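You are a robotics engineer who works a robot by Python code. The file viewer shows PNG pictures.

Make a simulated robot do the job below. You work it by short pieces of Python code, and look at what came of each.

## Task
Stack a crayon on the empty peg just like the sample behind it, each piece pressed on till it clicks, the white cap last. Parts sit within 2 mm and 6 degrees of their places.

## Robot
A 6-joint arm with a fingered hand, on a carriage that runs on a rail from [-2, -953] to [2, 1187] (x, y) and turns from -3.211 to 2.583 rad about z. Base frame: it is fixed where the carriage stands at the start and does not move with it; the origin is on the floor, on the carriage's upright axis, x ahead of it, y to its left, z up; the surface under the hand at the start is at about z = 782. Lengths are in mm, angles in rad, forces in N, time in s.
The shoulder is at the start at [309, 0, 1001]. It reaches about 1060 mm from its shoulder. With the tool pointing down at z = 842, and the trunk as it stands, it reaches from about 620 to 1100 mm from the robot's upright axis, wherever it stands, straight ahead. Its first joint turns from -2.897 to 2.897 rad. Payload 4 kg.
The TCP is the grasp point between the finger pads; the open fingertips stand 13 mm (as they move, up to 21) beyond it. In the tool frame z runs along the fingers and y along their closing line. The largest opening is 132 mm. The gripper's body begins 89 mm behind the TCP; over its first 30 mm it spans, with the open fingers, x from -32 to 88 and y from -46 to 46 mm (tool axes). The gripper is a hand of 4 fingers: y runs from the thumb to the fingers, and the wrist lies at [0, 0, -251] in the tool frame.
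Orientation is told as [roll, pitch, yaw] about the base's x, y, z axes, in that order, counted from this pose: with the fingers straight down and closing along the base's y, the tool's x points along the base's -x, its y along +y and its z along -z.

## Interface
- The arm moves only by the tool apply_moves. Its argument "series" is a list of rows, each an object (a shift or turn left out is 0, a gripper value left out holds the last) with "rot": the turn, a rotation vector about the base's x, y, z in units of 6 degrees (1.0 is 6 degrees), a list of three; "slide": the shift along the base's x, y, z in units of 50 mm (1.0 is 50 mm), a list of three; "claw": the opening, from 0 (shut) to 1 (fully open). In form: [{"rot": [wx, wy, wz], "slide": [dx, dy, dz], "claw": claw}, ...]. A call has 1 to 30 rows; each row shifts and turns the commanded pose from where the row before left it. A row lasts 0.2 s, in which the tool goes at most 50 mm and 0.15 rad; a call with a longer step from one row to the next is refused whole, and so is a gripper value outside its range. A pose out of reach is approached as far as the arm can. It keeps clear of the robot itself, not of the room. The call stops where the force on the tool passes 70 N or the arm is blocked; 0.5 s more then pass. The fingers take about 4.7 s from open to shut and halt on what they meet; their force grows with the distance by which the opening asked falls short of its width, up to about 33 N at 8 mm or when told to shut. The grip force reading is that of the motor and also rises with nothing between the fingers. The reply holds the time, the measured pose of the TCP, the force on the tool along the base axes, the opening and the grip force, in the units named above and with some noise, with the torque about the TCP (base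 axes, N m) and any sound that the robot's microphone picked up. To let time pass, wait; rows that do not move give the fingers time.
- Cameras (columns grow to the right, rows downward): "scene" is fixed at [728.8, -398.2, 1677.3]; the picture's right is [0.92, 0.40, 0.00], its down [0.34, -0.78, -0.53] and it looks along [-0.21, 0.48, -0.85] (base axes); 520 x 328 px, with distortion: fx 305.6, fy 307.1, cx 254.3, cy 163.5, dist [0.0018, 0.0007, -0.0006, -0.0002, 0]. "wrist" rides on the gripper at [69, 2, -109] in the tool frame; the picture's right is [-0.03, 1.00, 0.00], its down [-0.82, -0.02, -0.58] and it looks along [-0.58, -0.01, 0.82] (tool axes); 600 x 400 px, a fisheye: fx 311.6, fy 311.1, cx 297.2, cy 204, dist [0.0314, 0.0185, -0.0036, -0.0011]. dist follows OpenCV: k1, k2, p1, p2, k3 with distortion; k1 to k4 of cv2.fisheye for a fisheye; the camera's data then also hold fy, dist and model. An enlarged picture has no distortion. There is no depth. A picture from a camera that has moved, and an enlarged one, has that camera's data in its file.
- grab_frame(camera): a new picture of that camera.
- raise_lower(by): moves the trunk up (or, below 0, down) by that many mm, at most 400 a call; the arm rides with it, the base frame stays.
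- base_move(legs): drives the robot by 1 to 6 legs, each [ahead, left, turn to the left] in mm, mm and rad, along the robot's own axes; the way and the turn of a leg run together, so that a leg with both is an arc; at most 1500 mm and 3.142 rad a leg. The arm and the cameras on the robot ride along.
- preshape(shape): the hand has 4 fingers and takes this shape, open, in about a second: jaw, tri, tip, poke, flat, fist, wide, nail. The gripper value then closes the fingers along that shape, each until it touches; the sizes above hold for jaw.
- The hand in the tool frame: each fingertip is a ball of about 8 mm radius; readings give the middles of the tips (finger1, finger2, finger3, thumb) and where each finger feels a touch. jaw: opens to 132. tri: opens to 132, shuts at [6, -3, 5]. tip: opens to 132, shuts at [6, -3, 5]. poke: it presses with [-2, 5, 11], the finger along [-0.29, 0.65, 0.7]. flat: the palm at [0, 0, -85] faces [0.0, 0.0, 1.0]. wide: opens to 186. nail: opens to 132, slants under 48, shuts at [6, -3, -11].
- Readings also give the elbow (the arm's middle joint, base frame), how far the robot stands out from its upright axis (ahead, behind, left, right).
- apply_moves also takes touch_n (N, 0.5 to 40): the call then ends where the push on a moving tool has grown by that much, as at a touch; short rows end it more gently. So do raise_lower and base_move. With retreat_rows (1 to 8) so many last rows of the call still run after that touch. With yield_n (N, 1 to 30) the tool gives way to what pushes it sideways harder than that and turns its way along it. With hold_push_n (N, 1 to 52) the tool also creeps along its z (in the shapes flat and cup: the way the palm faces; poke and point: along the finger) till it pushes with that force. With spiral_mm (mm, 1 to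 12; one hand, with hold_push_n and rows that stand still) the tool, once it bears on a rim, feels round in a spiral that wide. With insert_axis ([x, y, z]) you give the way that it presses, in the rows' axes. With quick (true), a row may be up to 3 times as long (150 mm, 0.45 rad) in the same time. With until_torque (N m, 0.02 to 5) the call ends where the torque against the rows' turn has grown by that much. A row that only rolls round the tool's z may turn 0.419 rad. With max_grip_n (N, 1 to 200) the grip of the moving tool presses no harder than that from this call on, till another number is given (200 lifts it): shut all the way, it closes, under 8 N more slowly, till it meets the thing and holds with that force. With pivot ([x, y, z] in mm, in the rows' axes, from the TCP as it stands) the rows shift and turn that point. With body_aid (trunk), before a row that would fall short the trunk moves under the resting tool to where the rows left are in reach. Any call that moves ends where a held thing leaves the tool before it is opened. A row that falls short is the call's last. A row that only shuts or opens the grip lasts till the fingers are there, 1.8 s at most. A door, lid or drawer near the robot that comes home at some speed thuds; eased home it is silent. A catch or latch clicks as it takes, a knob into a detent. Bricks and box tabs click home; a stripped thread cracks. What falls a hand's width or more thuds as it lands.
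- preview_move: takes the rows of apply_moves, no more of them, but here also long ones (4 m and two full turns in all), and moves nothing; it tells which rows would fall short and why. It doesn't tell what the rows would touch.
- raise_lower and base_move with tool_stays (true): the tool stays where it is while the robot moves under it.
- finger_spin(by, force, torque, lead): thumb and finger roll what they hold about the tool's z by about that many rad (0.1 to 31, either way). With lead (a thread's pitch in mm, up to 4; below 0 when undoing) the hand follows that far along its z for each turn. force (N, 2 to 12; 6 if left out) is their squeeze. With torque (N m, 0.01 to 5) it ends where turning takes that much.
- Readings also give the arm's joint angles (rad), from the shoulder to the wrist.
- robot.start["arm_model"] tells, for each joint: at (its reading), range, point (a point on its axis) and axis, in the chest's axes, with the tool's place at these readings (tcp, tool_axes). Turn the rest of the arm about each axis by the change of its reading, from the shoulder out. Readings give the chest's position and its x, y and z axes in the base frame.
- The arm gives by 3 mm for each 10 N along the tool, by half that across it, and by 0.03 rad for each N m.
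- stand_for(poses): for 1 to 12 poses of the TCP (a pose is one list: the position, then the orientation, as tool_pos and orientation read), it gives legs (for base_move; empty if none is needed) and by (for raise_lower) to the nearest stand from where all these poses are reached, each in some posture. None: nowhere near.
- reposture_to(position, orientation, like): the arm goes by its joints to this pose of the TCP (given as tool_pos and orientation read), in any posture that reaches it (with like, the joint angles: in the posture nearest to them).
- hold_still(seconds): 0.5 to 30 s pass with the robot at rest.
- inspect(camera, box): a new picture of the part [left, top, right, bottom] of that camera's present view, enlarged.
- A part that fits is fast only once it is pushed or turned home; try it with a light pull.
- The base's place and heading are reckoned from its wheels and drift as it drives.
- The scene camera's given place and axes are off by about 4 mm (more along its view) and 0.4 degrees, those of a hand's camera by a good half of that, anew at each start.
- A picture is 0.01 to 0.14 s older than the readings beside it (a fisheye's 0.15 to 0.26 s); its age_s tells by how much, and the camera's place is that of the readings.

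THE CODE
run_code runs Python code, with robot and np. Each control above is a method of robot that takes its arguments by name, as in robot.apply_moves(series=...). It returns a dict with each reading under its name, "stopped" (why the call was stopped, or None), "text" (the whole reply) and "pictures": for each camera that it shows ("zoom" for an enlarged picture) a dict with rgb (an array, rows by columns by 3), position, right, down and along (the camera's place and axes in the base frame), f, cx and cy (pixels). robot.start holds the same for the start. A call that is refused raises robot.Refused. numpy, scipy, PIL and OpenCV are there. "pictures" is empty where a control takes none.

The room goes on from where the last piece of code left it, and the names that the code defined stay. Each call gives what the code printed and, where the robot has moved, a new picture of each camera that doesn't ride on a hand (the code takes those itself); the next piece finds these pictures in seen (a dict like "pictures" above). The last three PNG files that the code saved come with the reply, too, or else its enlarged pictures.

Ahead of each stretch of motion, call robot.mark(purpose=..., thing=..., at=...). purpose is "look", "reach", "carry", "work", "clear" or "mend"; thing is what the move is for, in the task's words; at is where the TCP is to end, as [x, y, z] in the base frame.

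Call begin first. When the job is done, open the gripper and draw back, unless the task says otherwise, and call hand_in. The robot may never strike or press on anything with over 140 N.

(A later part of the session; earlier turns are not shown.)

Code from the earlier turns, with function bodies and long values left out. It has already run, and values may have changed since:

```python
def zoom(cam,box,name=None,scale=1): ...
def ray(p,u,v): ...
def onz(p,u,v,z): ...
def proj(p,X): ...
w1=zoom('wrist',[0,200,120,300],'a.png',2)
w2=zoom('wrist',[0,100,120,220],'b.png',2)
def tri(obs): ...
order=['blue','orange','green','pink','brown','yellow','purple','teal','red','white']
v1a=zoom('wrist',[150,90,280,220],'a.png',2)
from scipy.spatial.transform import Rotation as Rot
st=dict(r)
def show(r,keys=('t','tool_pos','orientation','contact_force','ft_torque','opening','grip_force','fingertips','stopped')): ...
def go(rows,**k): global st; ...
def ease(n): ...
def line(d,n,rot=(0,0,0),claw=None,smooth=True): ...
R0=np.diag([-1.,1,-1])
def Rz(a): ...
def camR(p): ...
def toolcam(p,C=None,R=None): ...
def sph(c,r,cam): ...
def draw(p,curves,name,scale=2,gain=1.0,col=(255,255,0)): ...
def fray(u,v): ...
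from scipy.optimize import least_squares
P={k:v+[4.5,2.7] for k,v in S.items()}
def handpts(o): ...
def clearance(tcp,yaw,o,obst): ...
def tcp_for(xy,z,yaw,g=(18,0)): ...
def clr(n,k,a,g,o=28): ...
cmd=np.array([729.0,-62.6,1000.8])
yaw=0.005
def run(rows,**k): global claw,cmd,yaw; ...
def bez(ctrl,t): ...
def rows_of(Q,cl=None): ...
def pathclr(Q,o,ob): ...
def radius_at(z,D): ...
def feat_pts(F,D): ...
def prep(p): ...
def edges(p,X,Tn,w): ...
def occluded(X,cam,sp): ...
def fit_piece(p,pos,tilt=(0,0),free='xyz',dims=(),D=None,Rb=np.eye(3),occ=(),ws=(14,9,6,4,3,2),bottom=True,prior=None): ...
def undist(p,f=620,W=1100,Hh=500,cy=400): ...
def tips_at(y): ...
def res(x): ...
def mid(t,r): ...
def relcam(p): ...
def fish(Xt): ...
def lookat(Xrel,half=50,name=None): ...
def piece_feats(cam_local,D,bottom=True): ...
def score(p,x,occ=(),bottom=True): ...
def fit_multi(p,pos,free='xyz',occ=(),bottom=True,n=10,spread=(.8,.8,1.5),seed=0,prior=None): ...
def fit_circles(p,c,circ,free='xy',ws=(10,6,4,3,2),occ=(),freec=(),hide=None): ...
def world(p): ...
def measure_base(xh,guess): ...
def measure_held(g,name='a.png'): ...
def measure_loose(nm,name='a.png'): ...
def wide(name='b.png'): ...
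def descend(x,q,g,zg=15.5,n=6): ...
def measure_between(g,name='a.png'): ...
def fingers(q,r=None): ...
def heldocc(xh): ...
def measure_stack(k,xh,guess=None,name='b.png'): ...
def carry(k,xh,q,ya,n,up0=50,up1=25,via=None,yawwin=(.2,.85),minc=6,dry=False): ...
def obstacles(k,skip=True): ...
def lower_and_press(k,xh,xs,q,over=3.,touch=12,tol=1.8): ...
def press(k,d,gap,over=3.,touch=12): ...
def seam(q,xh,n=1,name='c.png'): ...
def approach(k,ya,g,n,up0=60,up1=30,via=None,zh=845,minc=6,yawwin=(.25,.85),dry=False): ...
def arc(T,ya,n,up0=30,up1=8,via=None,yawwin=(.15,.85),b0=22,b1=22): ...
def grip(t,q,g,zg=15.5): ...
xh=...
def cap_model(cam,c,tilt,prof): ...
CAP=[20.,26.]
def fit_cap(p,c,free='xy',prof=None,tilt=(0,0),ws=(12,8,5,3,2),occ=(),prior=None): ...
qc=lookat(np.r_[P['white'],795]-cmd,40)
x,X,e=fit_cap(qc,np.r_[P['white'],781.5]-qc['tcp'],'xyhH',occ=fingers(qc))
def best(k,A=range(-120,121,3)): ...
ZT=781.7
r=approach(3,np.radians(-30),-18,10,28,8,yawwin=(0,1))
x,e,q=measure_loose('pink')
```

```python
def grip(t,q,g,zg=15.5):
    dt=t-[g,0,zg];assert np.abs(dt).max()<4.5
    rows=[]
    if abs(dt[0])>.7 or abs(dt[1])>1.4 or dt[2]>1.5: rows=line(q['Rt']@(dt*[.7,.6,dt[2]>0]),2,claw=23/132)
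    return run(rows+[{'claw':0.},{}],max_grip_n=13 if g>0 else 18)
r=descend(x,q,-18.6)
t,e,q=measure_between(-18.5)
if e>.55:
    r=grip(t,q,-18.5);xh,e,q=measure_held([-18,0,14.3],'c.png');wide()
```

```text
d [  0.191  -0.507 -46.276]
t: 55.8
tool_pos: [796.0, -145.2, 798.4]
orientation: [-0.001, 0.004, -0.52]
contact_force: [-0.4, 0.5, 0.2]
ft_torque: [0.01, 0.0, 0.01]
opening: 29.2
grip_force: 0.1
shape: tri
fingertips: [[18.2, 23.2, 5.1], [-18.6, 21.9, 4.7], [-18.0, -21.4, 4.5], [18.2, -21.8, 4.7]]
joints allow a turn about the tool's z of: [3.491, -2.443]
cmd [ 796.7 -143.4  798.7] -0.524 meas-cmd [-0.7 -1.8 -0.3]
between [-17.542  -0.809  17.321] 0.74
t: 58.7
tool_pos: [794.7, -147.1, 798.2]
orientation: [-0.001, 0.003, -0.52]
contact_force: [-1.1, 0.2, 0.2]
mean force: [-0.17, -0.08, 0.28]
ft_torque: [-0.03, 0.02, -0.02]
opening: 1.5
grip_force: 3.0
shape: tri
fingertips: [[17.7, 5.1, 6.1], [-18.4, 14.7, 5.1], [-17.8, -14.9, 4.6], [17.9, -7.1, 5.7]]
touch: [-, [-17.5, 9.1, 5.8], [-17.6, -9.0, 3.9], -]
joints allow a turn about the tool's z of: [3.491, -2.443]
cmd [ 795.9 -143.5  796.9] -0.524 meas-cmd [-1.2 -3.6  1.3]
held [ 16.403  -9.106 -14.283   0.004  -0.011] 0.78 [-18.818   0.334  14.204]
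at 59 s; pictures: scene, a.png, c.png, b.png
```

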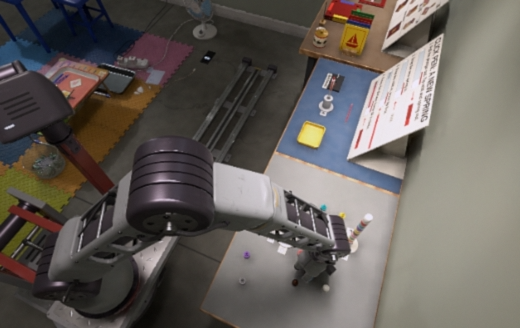

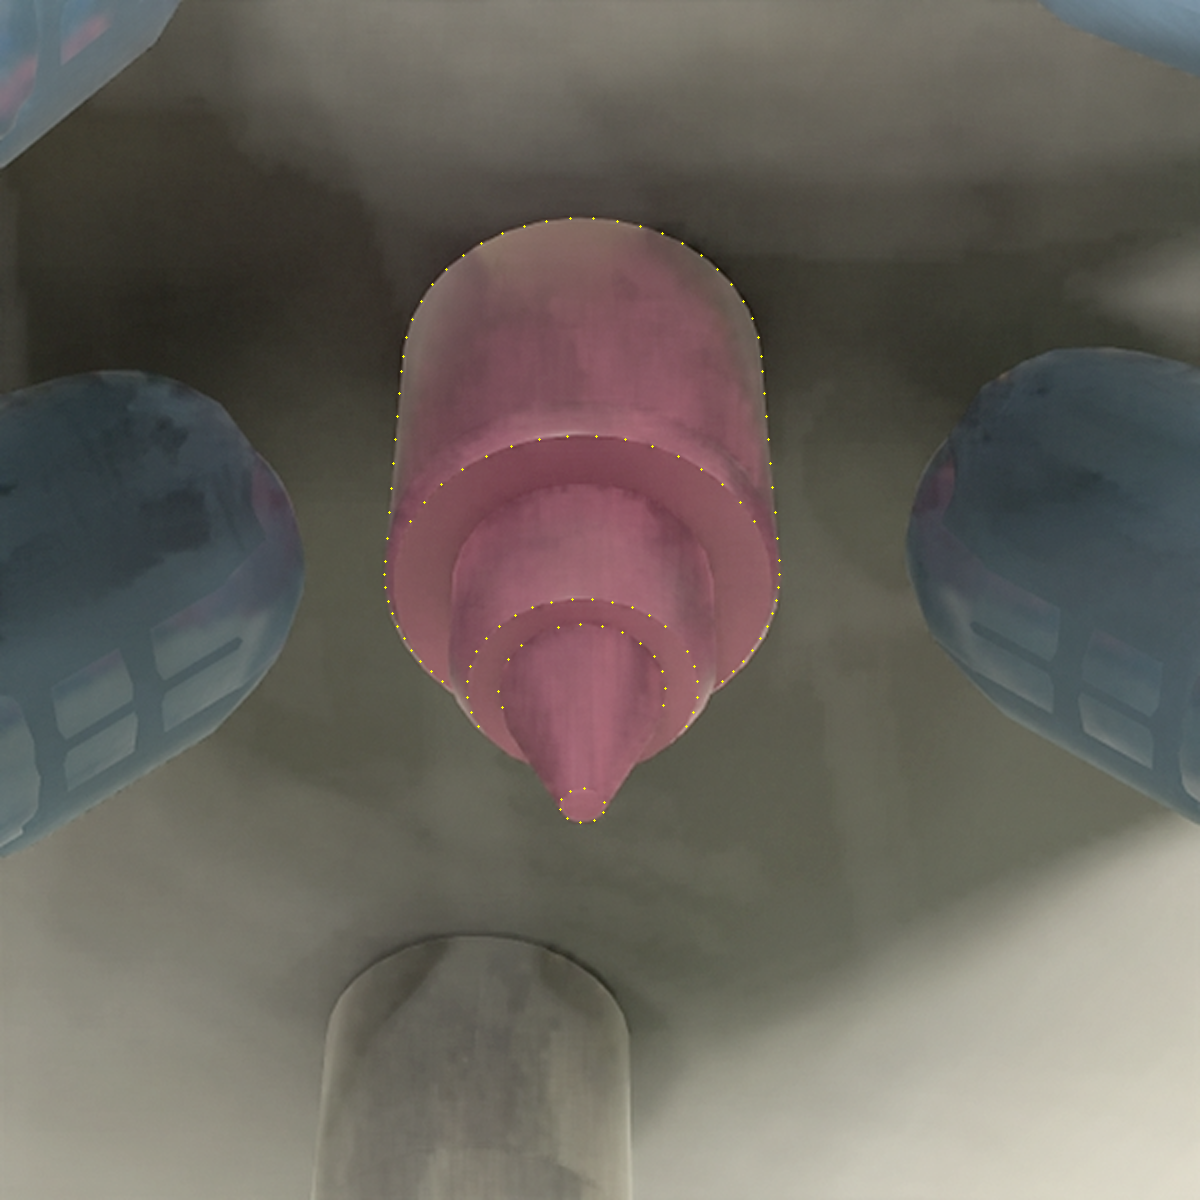

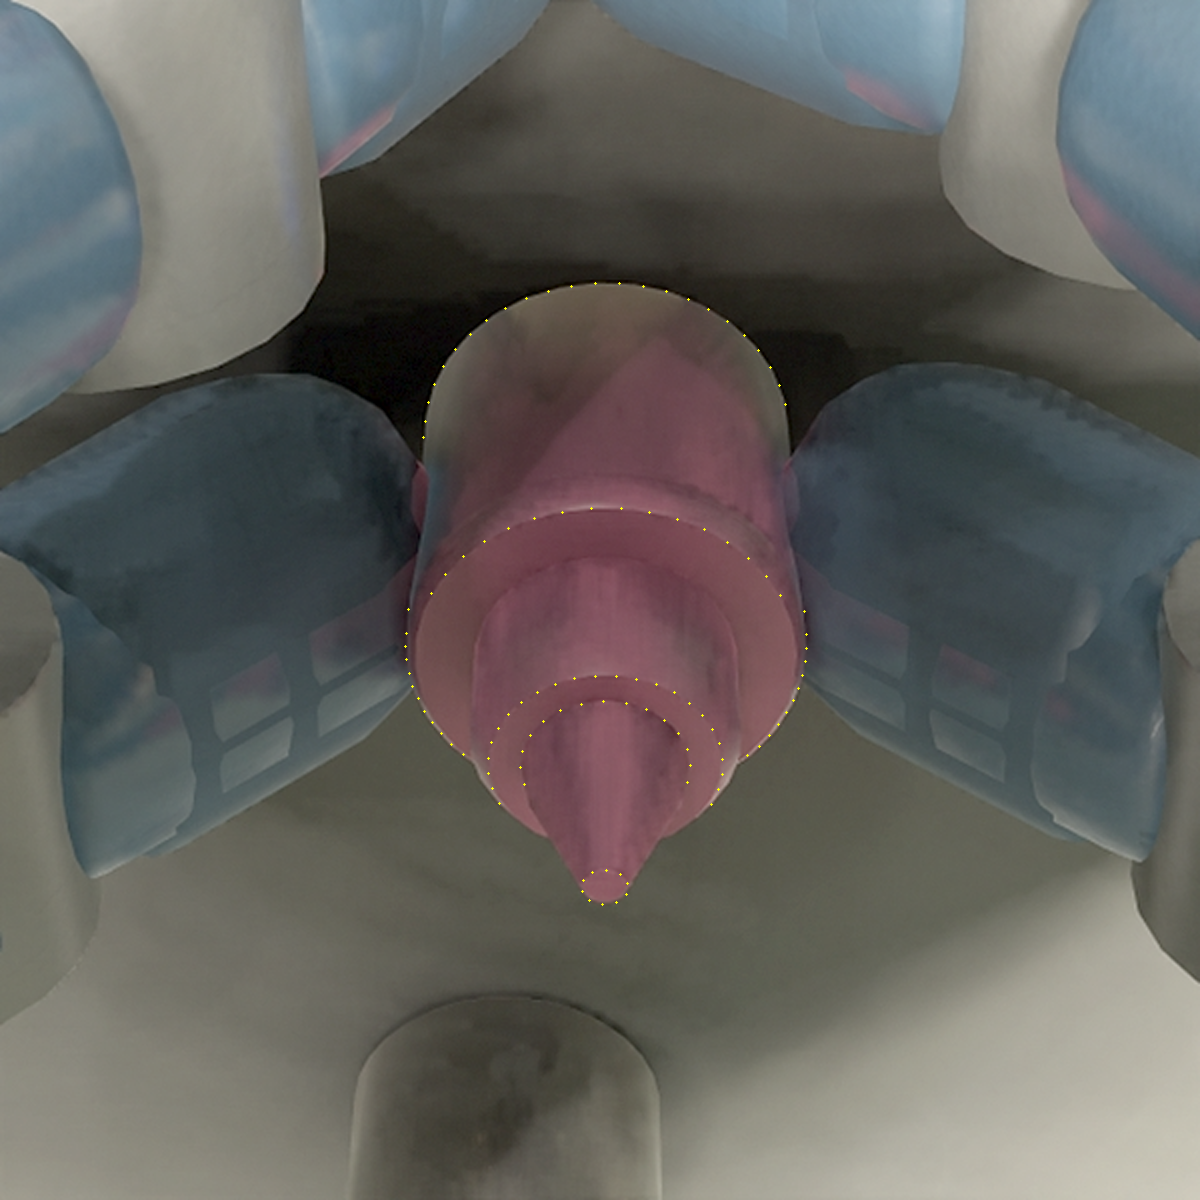

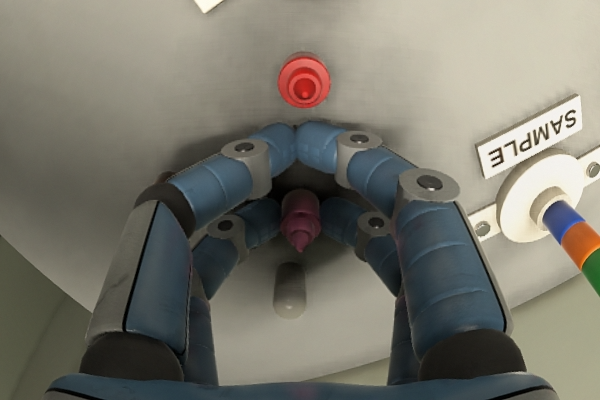

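```python
r=carry(3,xh,q,np.radians(-12),12,62,7,yawwin=(0,1),minc=6)
xh,e,q=measure_held(q['Rt'].T@xh[:3]);xs,e2=measure_stack(3,xh)
if e>.55 and e2>.55:
    xh,xs,q=lower_and_press(3,xh,xs,q,over=3.5);seam(q,xh,1)
```

```text
clearances [(11.0, 'red'), (11.0, 'red'), (12.0, 'red'), (18.0, 'red_t'), (32.0, 'red_t'), (50.0, 'red_t'), (47.0, 'stack_t'), (29.0, 'stack_t'), (22.0, 'stack_t'), (25.0, 'stack_t'), (20.0, 'stack_t'), (11.0, 'stack_t'), (8.0, 'stack_t')] [21.981 11.971 23.233  0.057]
piece: distance from stack axis, height over its tip [[123.0, -85.0], [123.0, -81.0], [123.0, -70.0], [123.0, -52.0], [123.0, -30.0], [116.0, -7.0], [95.0, 8.0], [69.0, 17.0], [45.0, 21.0], [22.0, 22.0], [5.0, 19.0], [1.0, 10.0], [1.0, 5.0]]
t: 61.4
tool_pos: [687.6, -84.2, 888.0]
orientation: [0.0, -0.003, -0.209]
contact_force: [0.1, 0.5, 0.2]
ft_torque: [0.02, -0.02, -0.02]
opening: 5.3
grip_force: 3.3
shape: tri
fingertips: [[17.9, 5.0, 4.6], [-18.4, 14.7, 5.1], [-18.5, -13.8, 4.7], [17.8, -7.5, 5.0]]
touch: [-, [-17.5, 8.9, 4.7], [-17.4, -7.9, 5.4], -]
joints allow a turn about the tool's z of: [3.665, -2.269]
cmd [688.1 -84.8 887.6] -0.209 meas-cmd [-0.5  0.6  0.4]
held [ 18.926  -3.38  -14.968   0.     -0.011] 0.75 [-19.174   0.606  15.023]
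stack [ 18.444  -5.508 -55.388] 0.79 82 world [705.874 -90.182 832.759] | err [-0.482 -2.129] to seat 22.42
t: 62.4
tool_pos: [686.9, -87.7, 876.7]
orientation: [0.0, -0.003, -0.209]
contact_force: [0.4, 0.6, -0.4]
ft_torque: [0.02, -0.02, -0.02]
opening: 5.4
grip_force: 3.1
shape: tri
fingertips: [[17.9, 5.0, 4.6], [-18.4, 14.7, 5.1], [-18.5, -13.8, 4.7], [17.8, -7.5, 5.0]]
touch: [-, [-17.9, 8.9, 4.9], [-18.9, -7.7, 5.6], -]
joints allow a turn about the tool's z of: [3.665, -2.269]
cmd [687.6 -86.9 875.7] -0.209 meas-cmd [-0.7 -0.8  1. ]
held [ 18.907  -3.418 -14.959   0.001  -0.011] 0.76 [-19.167   0.605  15.006]
stack [ 18.669  -1.899 -40.612] 0.79 49 world [705.415 -89.675 835.572] | err [-0.237  1.519] to seat 7.65
t: 64.1
tool_pos: [687.5, -87.0, 865.8]
orientation: [0.0, -0.004, -0.209]
contact_force: [-0.3, 0.4, 1.9]
ft_torque: [0.01, -0.03, 0.01]
opening: 6.1
grip_force: 2.7
shape: tri
fingertips: [[17.9, 5.0, 4.6], [-18.4, 14.7, 5.1], [-18.5, -13.8, 4.7], [17.8, -7.5, 5.0]]
touch: [-, [-18.6, 9.2, 4.4], [-17.8, -7.6, 4.8], -]
joints allow a turn about the tool's z of: [3.665, -2.269]
heard: snap
cmd [687.4 -85.4 864.5] -0.209 meas-cmd [ 0.1 -1.6  1.3]
held [ 18.897  -3.209 -11.316   0.003  -0.002] 0.75 [-19.088   0.779  11.423]
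piece world [706.519 -90.701 854.13 ] wanted z 853.7
bottoms of the pieces below, from this one: [-18.125] 0.25
at 64 s; pictures: scene, a.png, b.png, c.png
```

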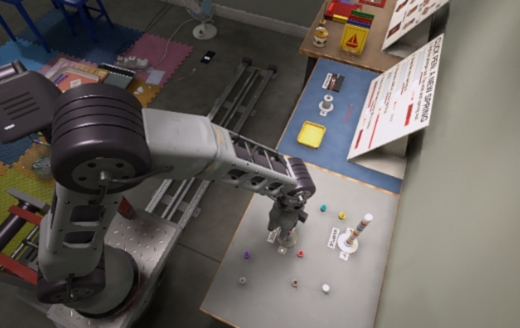

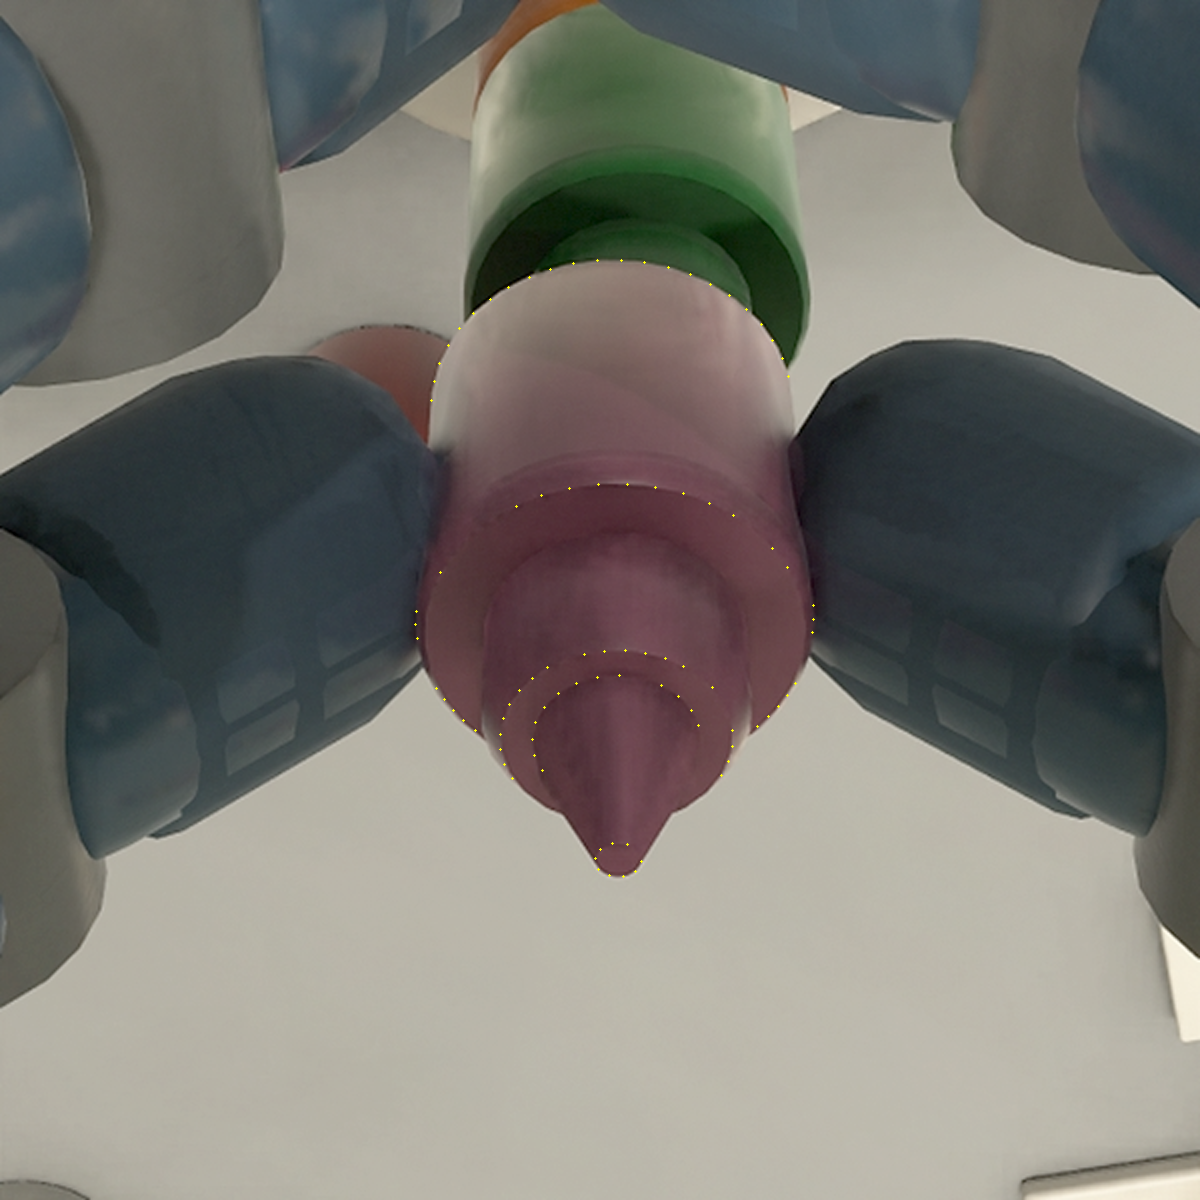

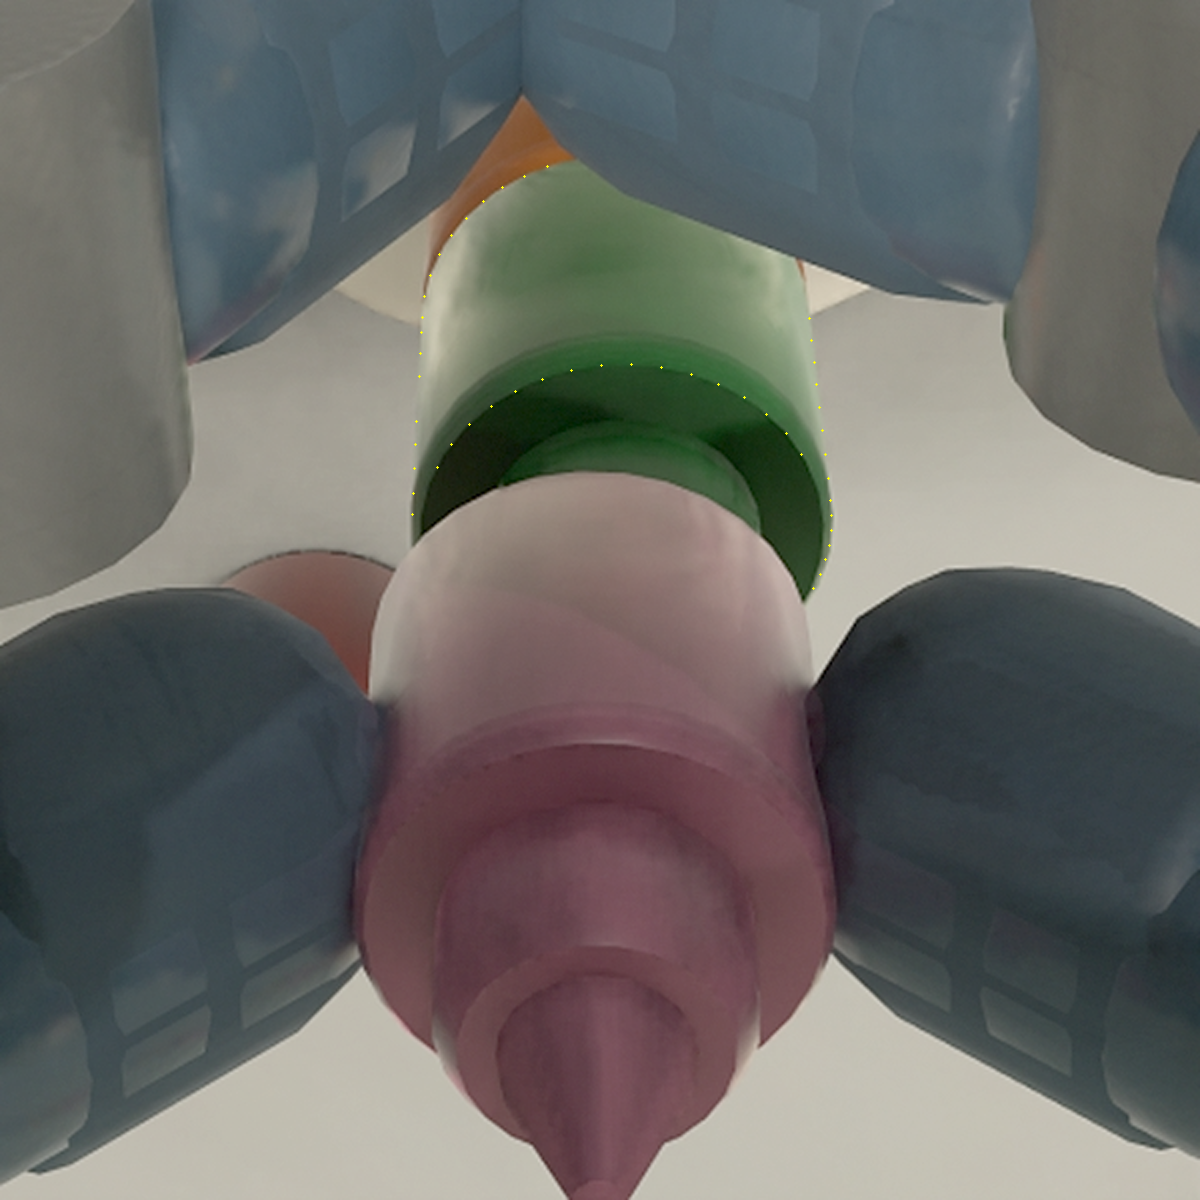

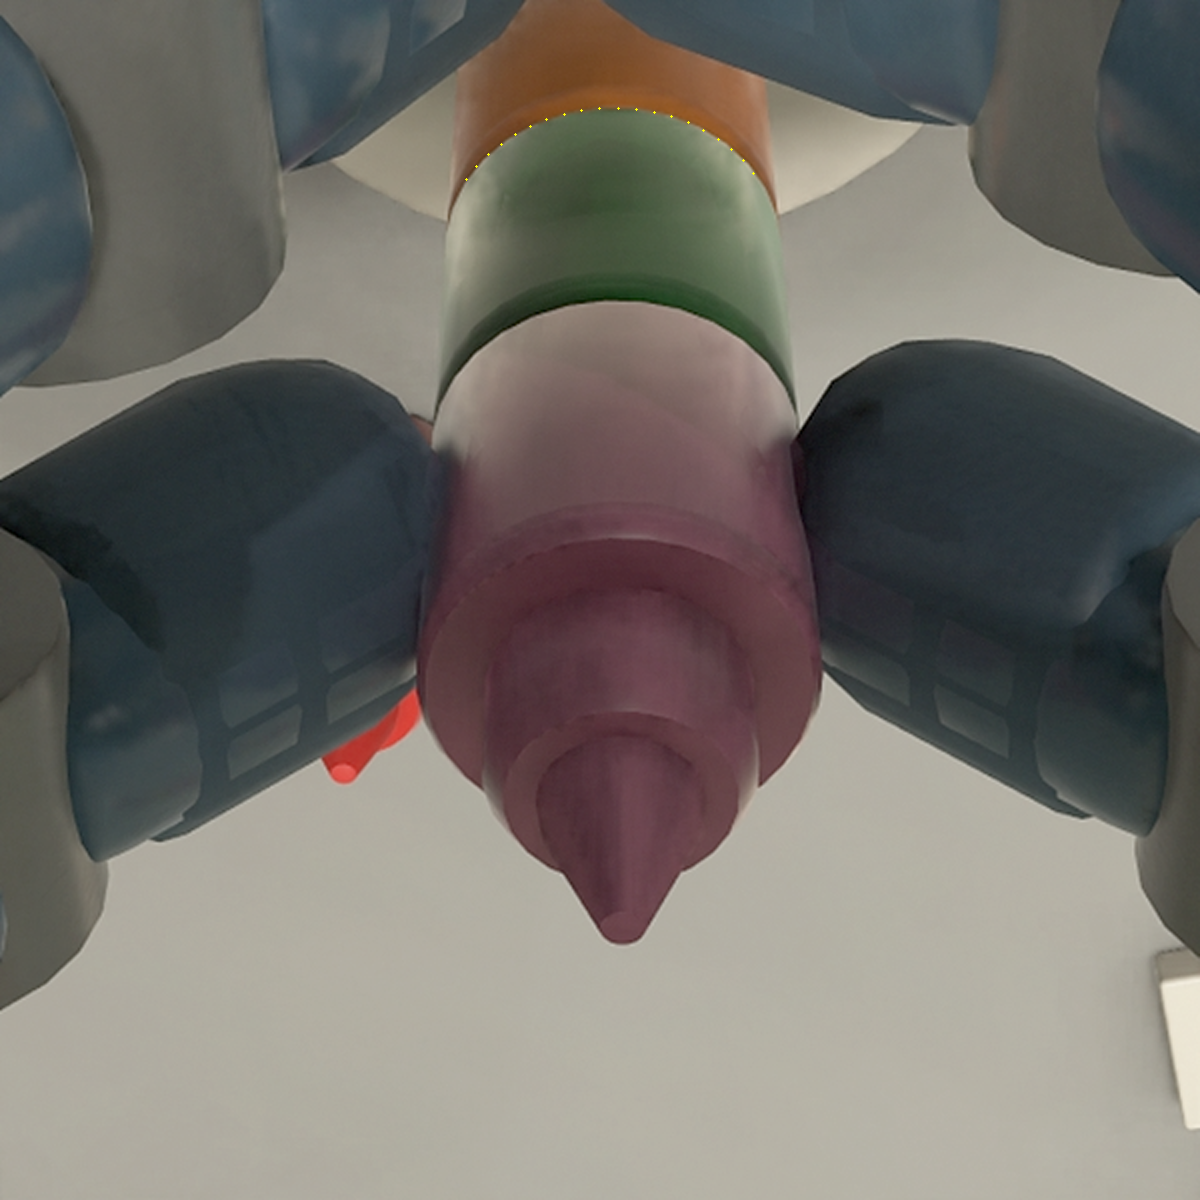

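```python
def measure_stack(k,xh,guess=None,name='b.png'):
    w=np.r_[P['peg'],ZT+18*k];q=lookat(w-cmd+[0,0,22],50);tcp=(q['tcp']+st['tool_pos'])/2;g=w-tcp;zp=g[2]
    x,X,e=fit_multi(q,g if guess is None else np.r_[guess[:2],zp],occ=fingers(q)+heldocc(xh),spread=(1,1,.3),n=14,prior=lambda z:[(z[2]-zp)*.35]*8)
    draw(q,[X],name,gain=1.6);print('stack',x[:3],e,len(X),'world',x[:3]+tcp,'| err',x[:2]-xh[:2],'to seat',round(xh[2]-x[2]-18,2))
    return x,(e if abs(x[2]-zp)<2.2 else 0.)
def pick(nm,g):
    x,e,q=measure_loose(nm)
    assert e>.55 and abs(x[2]+q['tcp'][2]-ZT)<2.5
    descend(x,q,g);t,e,q=measure_between(g);assert e>.55
    grip(t,q,g);xh,e,q=measure_held([g,0,14.3],'c.png');wide();return xh,e,q
print([(a,clr('brown',4,a,18)) for a in range(-10,31,5)])
r=approach(4,np.radians(8),18,12,32,20,yawwin=(0,1))
xh,e,q=pick('brown',18.2)
```

```text
[(-10, (20.0, 'white')), (-5, (23.0, 'white')), (0, (25.0, 'white')), (5, (25.0, 'red_t')), (10, (25.0, 'red_t')), (15, (26.0, 'red_t')), (20, (27.0, 'red_t')), (25, (24.0, 'red_t')), (30, (20.0, 'red_t'))]
clearances [(4.0, 'stack'), (4.0, 'stack'), (4.0, 'stack'), (9.0, 'stack_t'), (11.0, 'stack_t'), (7.0, 'stack_t'), (21.0, 'stack_t'), (40.0, 'stack_t'), (57.0, 'stack_t'), (51.0, 'brown_t'), (36.0, 'brown_t'), (26.0, 'brown_t'), (22.0, 'brown_t')] [18.158 20.293 18.045  0.057]
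t: 65.1
tool_pos: [686.7, -87.0, 863.4]
orientation: [0.0, -0.003, -0.209]
contact_force: [0.1, -0.7, -0.1]
mean force: [0.06, 0.1, 1.02]
ft_torque: [0.01, 0.0, -0.04]
opening: 33.3
grip_force: 0.0
shape: tri
fingertips: [[18.0, 23.9, 4.2], [-18.5, 22.9, 4.9], [-18.3, -22.6, 6.0], [17.3, -23.5, 5.6]]
joints allow a turn about the tool's z of: [3.665, -2.269]
cmd [687.4 -85.4 864.5] -0.209 meas-cmd [-0.7 -1.6 -1.1]
t: 68.0
tool_pos: [786.6, -199.8, 843.1]
orientation: [0.003, -0.002, 0.144]
contact_force: [-0.3, 0.2, -0.5]
ft_torque: [0.0, -0.02, 0.05]
opening: 29.5
grip_force: 0.0
shape: tri
fingertips: [[18.3, 23.0, 5.2], [-18.5, 22.9, 4.9], [-18.3, -22.6, 6.0], [18.1, -22.8, 5.3]]
joints allow a turn about the tool's z of: [4.189, -1.571]
cmd [ 788.2 -198.1  845. ] 0.14 meas-cmd [-1.6 -1.7 -1.9]
brown [-17.251  -3.255 -62.749] 0.72 tool [17.597 -0.967 62.73 ] world [ 770.038 -204.37   782.01 ]
d [  0.76   -0.742 -47.232]
t: 69.7
tool_pos: [788.6, -202.3, 796.3]
orientation: [0.003, -0.002, 0.144]
contact_force: [-0.4, 0.1, -0.5]
ft_torque: [-0.03, 0.03, -0.03]
opening: 29.5
grip_force: 0.0
shape: tri
fingertips: [[18.3, 23.0, 5.2], [-18.5, 22.9, 4.9], [-18.3, -22.6, 6.0], [18.1, -22.8, 5.3]]
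joints allow a turn about the tool's z of: [4.189, -1.571]
cmd [ 789.  -198.8  797.8] 0.14 meas-cmd [-0.4 -3.5 -1.5]
between [18.606  1.053 15.421] 0.75
t: 72.2
tool_pos: [788.7, -202.1, 796.4]
orientation: [0.003, -0.002, 0.144]
contact_force: [-0.2, -0.7, 0.3]
mean force: [-0.12, 0.03, 0.06]
ft_torque: [-0.03, 0.0, 0.02]
opening: 8.2
grip_force: 6.1
shape: tri
fingertips: [[17.5, 12.8, 4.0], [-17.8, 6.4, 5.0], [-18.0, -4.5, 4.9], [18.9, -13.2, 5.1]]
touch: [[19.7, 7.7, 3.8], -, -, [21.3, -7.5, 4.9]]
joints allow a turn about the tool's z of: [4.189, -1.571]
cmd [ 789.  -198.8  797.8] 0.14 meas-cmd [-0.3 -3.3 -1.4]
held [-22.7    -2.759 -13.737   0.01    0.007] 0.78 [22.884  0.383 13.702]
at 72 s; pictures: scene, a.png, c.png, b.png
```

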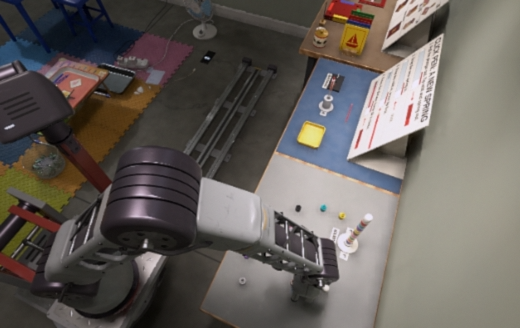

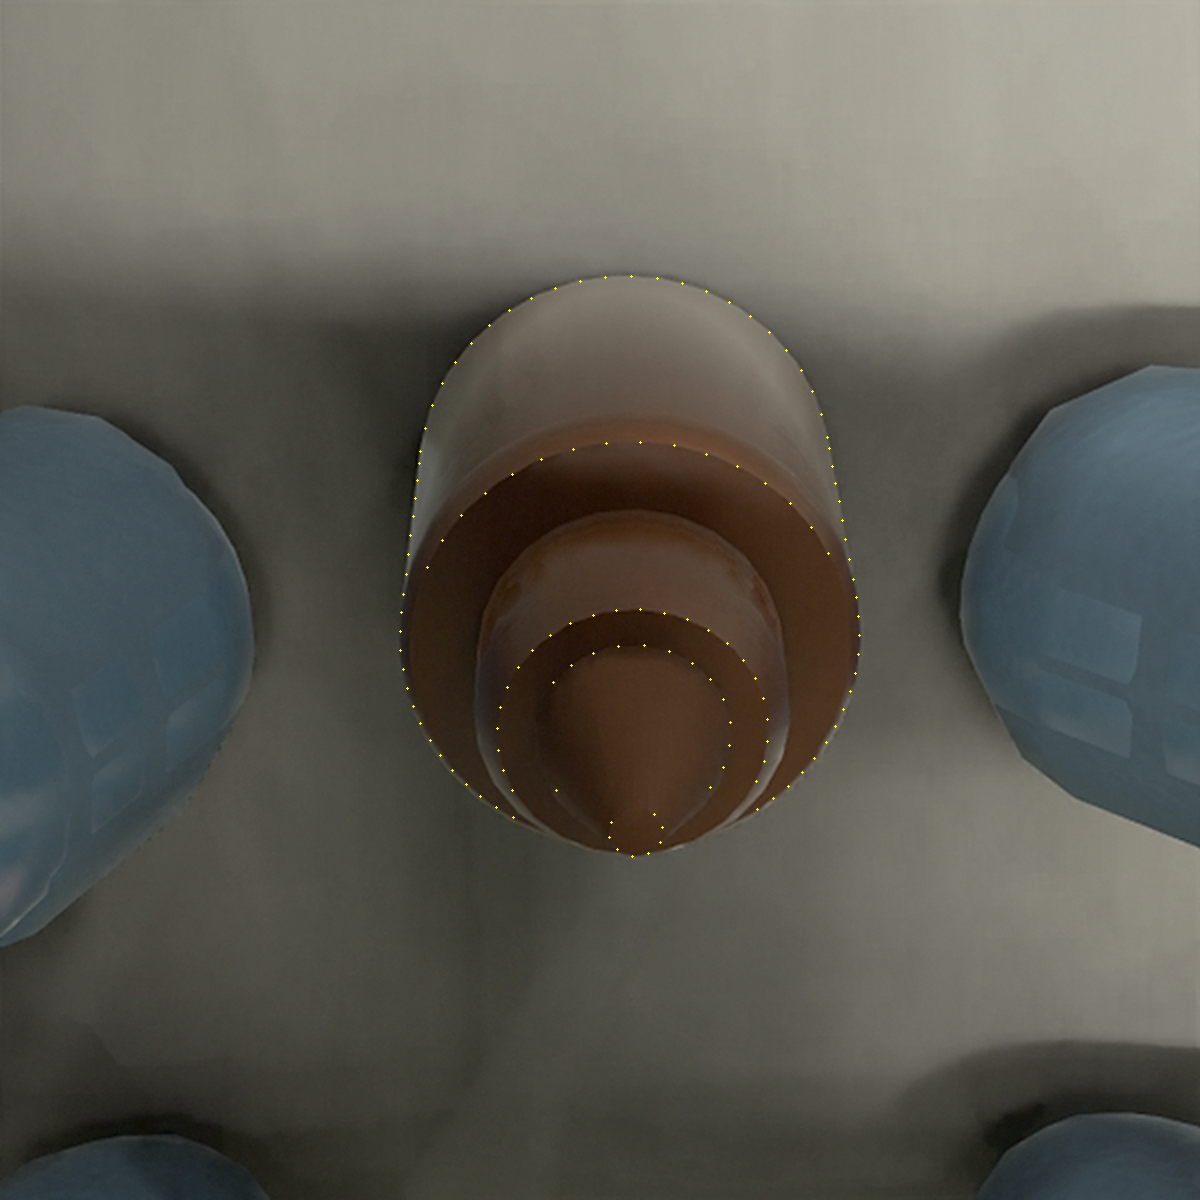

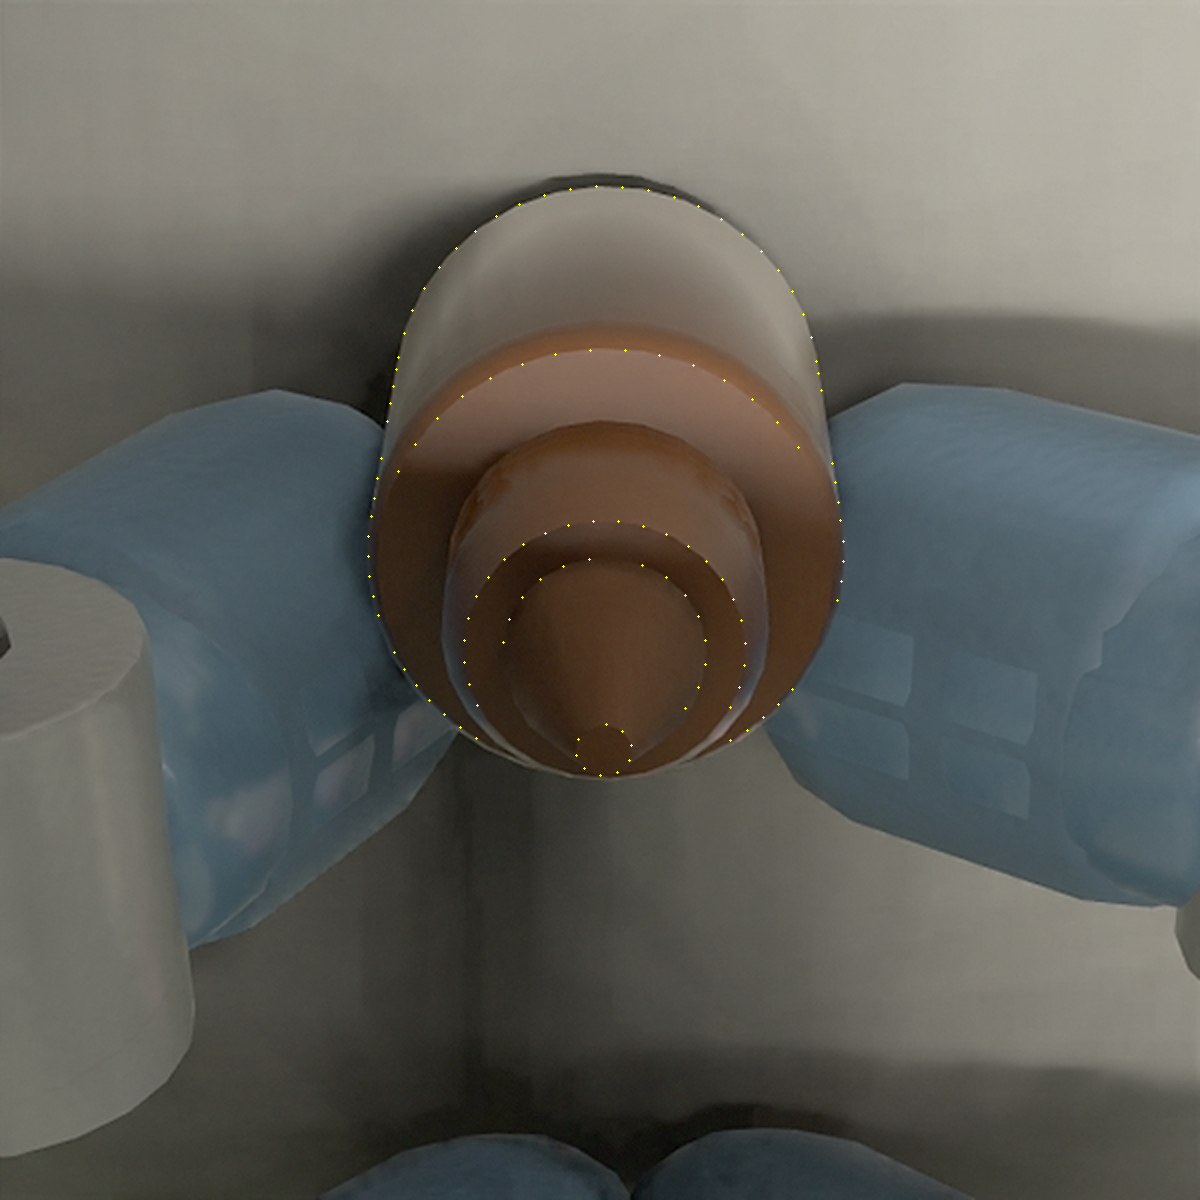

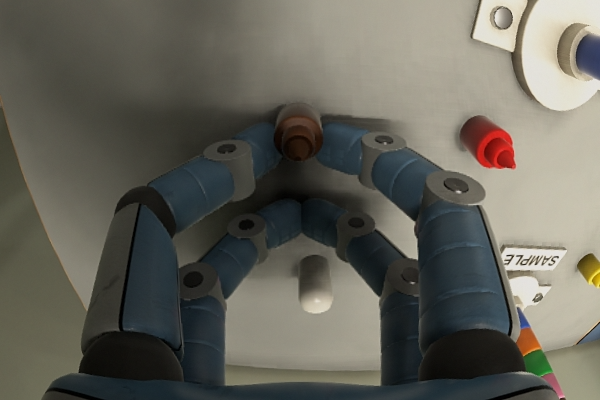

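```python
d=q['Rt']@np.array([4.5,0.2,0.])
robot.mark(purpose="mend",thing="brown piece",at=[float(x) for x in cmd+d])
r=run([{'claw':24/132}])
q=lookat(Rz(yaw)@R0@[20,0,0],60);x,X,e=fit_multi(q,q['Rt']@[22.9,0.4,15.4],occ=fingers(q),spread=(1.2,1.2,1.));t=q['Rt'].T@x[:3];print(t,e);draw(q,[X],'b.png')
assert e>.55
d=q['Rt']@np.array([t[0]-18.1,(t[1]-.3)*.5,0.])
r=run(line(d,2))
t,e,q=measure_between(18.1)
```

```text
t: 73.5
tool_pos: [788.7, -202.1, 796.4]
orientation: [0.003, -0.002, 0.144]
contact_force: [0.3, 0.1, 0.2]
mean force: [-0.28, 0.02, -0.02]
ft_torque: [-0.01, 0.01, -0.01]
opening: 25.6
grip_force: 0.1
shape: tri
fingertips: [[18.0, 21.1, 5.2], [-18.1, 19.4, 4.5], [-18.5, -19.2, 4.9], [17.8, -20.0, 5.2]]
joints allow a turn about the tool's z of: [4.189, -1.571]
cmd [ 789.  -198.8  797.8] 0.14 meas-cmd [-0.3 -3.3 -1.4]
[22.518  0.208 15.357] 0.69
t: 74.2
tool_pos: [785.6, -201.2, 797.6]
orientation: [0.003, -0.002, 0.144]
contact_force: [-0.3, -0.7, -0.1]
ft_torque: [0.04, -0.01, 0.01]
opening: 25.1
grip_force: 0.0
shape: tri
fingertips: [[17.9, 19.8, 4.9], [-18.1, 19.4, 4.5], [-18.3, -19.9, 5.6], [18.8, -20.0, 4.7]]
joints allow a turn about the tool's z of: [4.189, -1.571]
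cmd [ 784.6 -199.5  797.8] 0.14 meas-cmd [ 1.  -1.7 -0.2]
between [19.907  0.885 15.324] 0.78
at 74 s; pictures: scene, b.png, a.png
```

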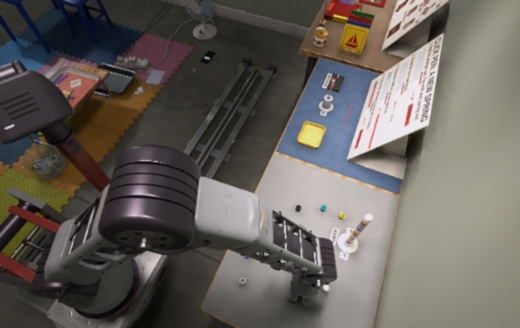

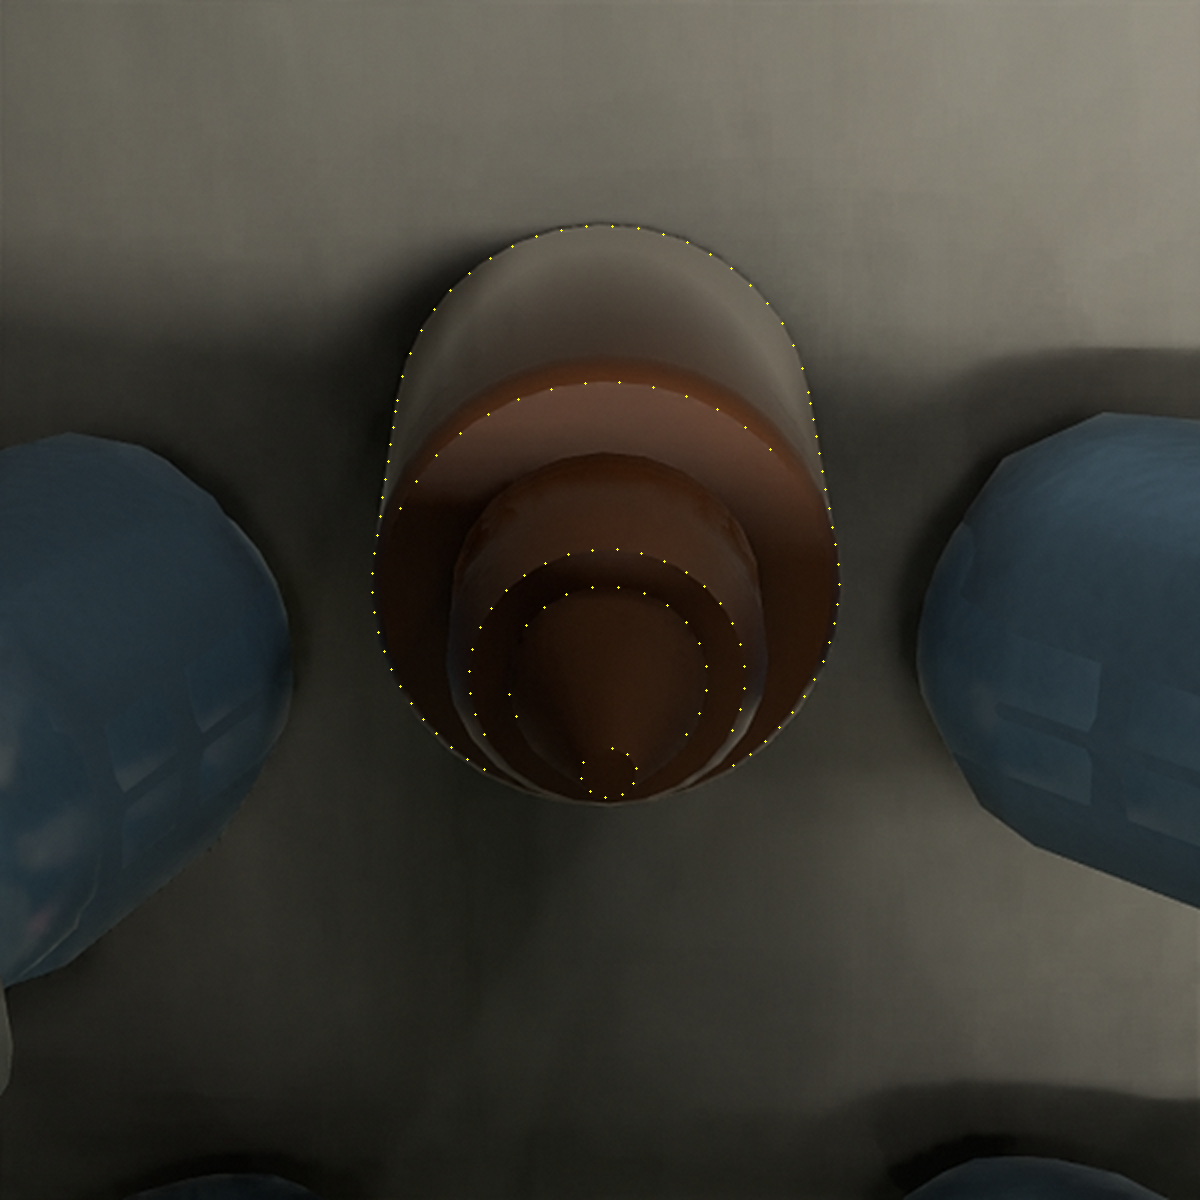

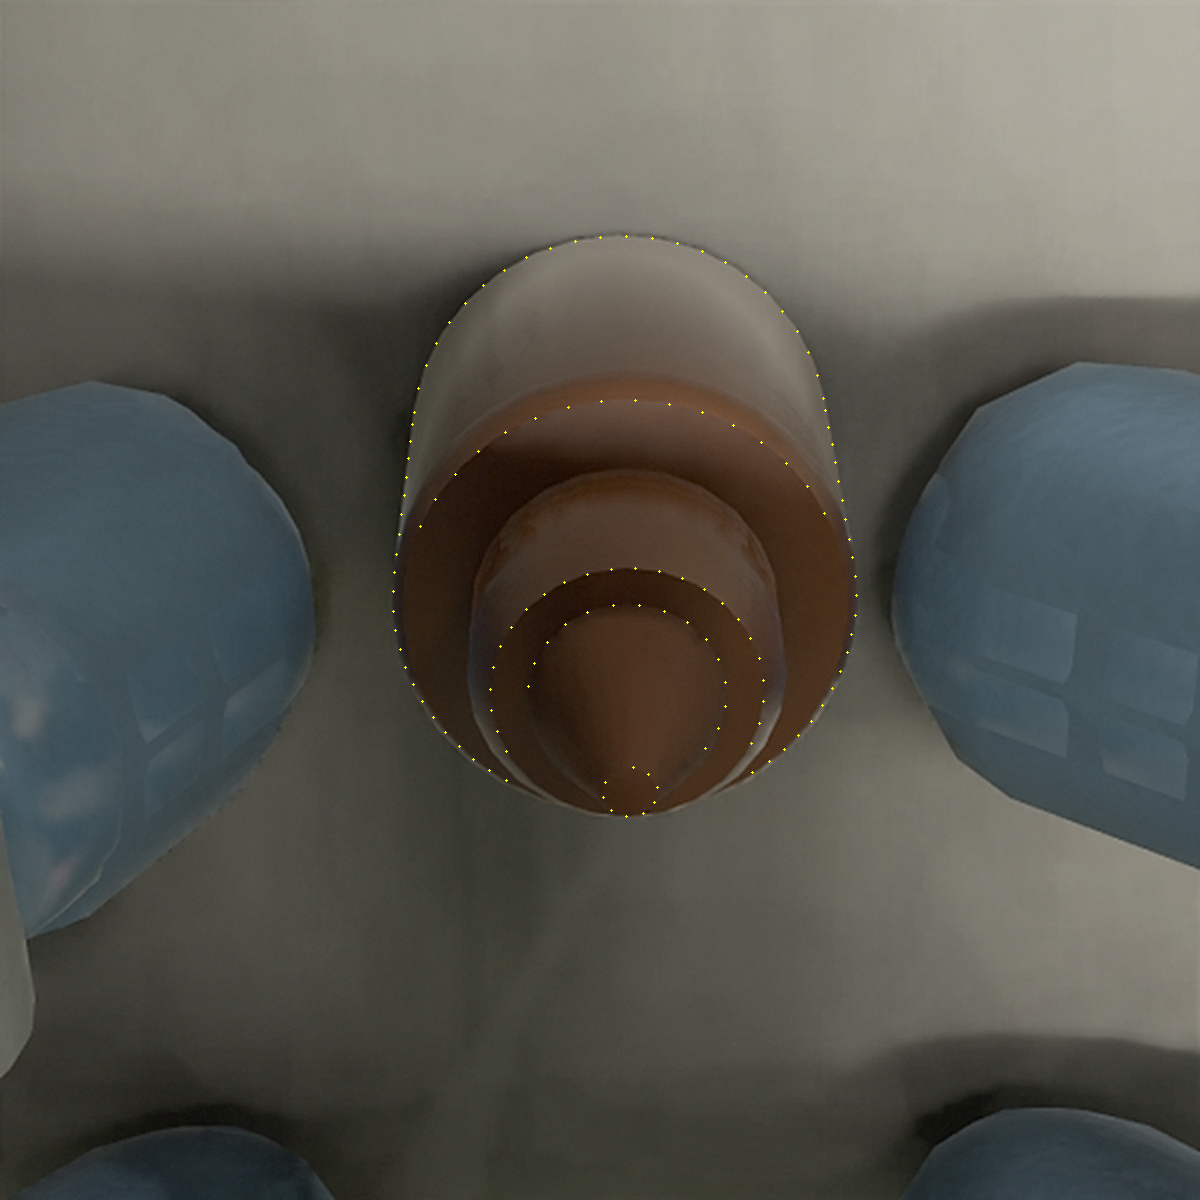

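```python
d=q['Rt']@np.array([t[0]-17.95,0.,0.])
r=run(line(d,1))
t,e,q=measure_between(18.1)
if e>.55 and abs(t[0]-18.0)<.45:
    r=run([{'claw':0.},{}],max_grip_n=7);xh,e,q=measure_held([18,0,14.3],'c.png')
```

```text
t: 74.7
tool_pos: [782.7, -201.0, 797.7]
orientation: [0.003, -0.004, 0.144]
contact_force: [-0.6, 0.2, -0.1]
ft_torque: [0.0, -0.04, 0.02]
opening: 25.1
grip_force: 0.0
shape: tri
fingertips: [[17.9, 19.8, 4.9], [-18.1, 19.4, 4.5], [-18.3, -19.9, 5.6], [18.8, -20.0, 4.7]]
joints allow a turn about the tool's z of: [4.189, -1.571]
cmd [ 782.7 -199.8  797.8] 0.14 meas-cmd [ 0.  -1.2 -0.1]
between [17.414 -0.331 15.356] 0.77
at 75 s; pictures: scene, a.png
```

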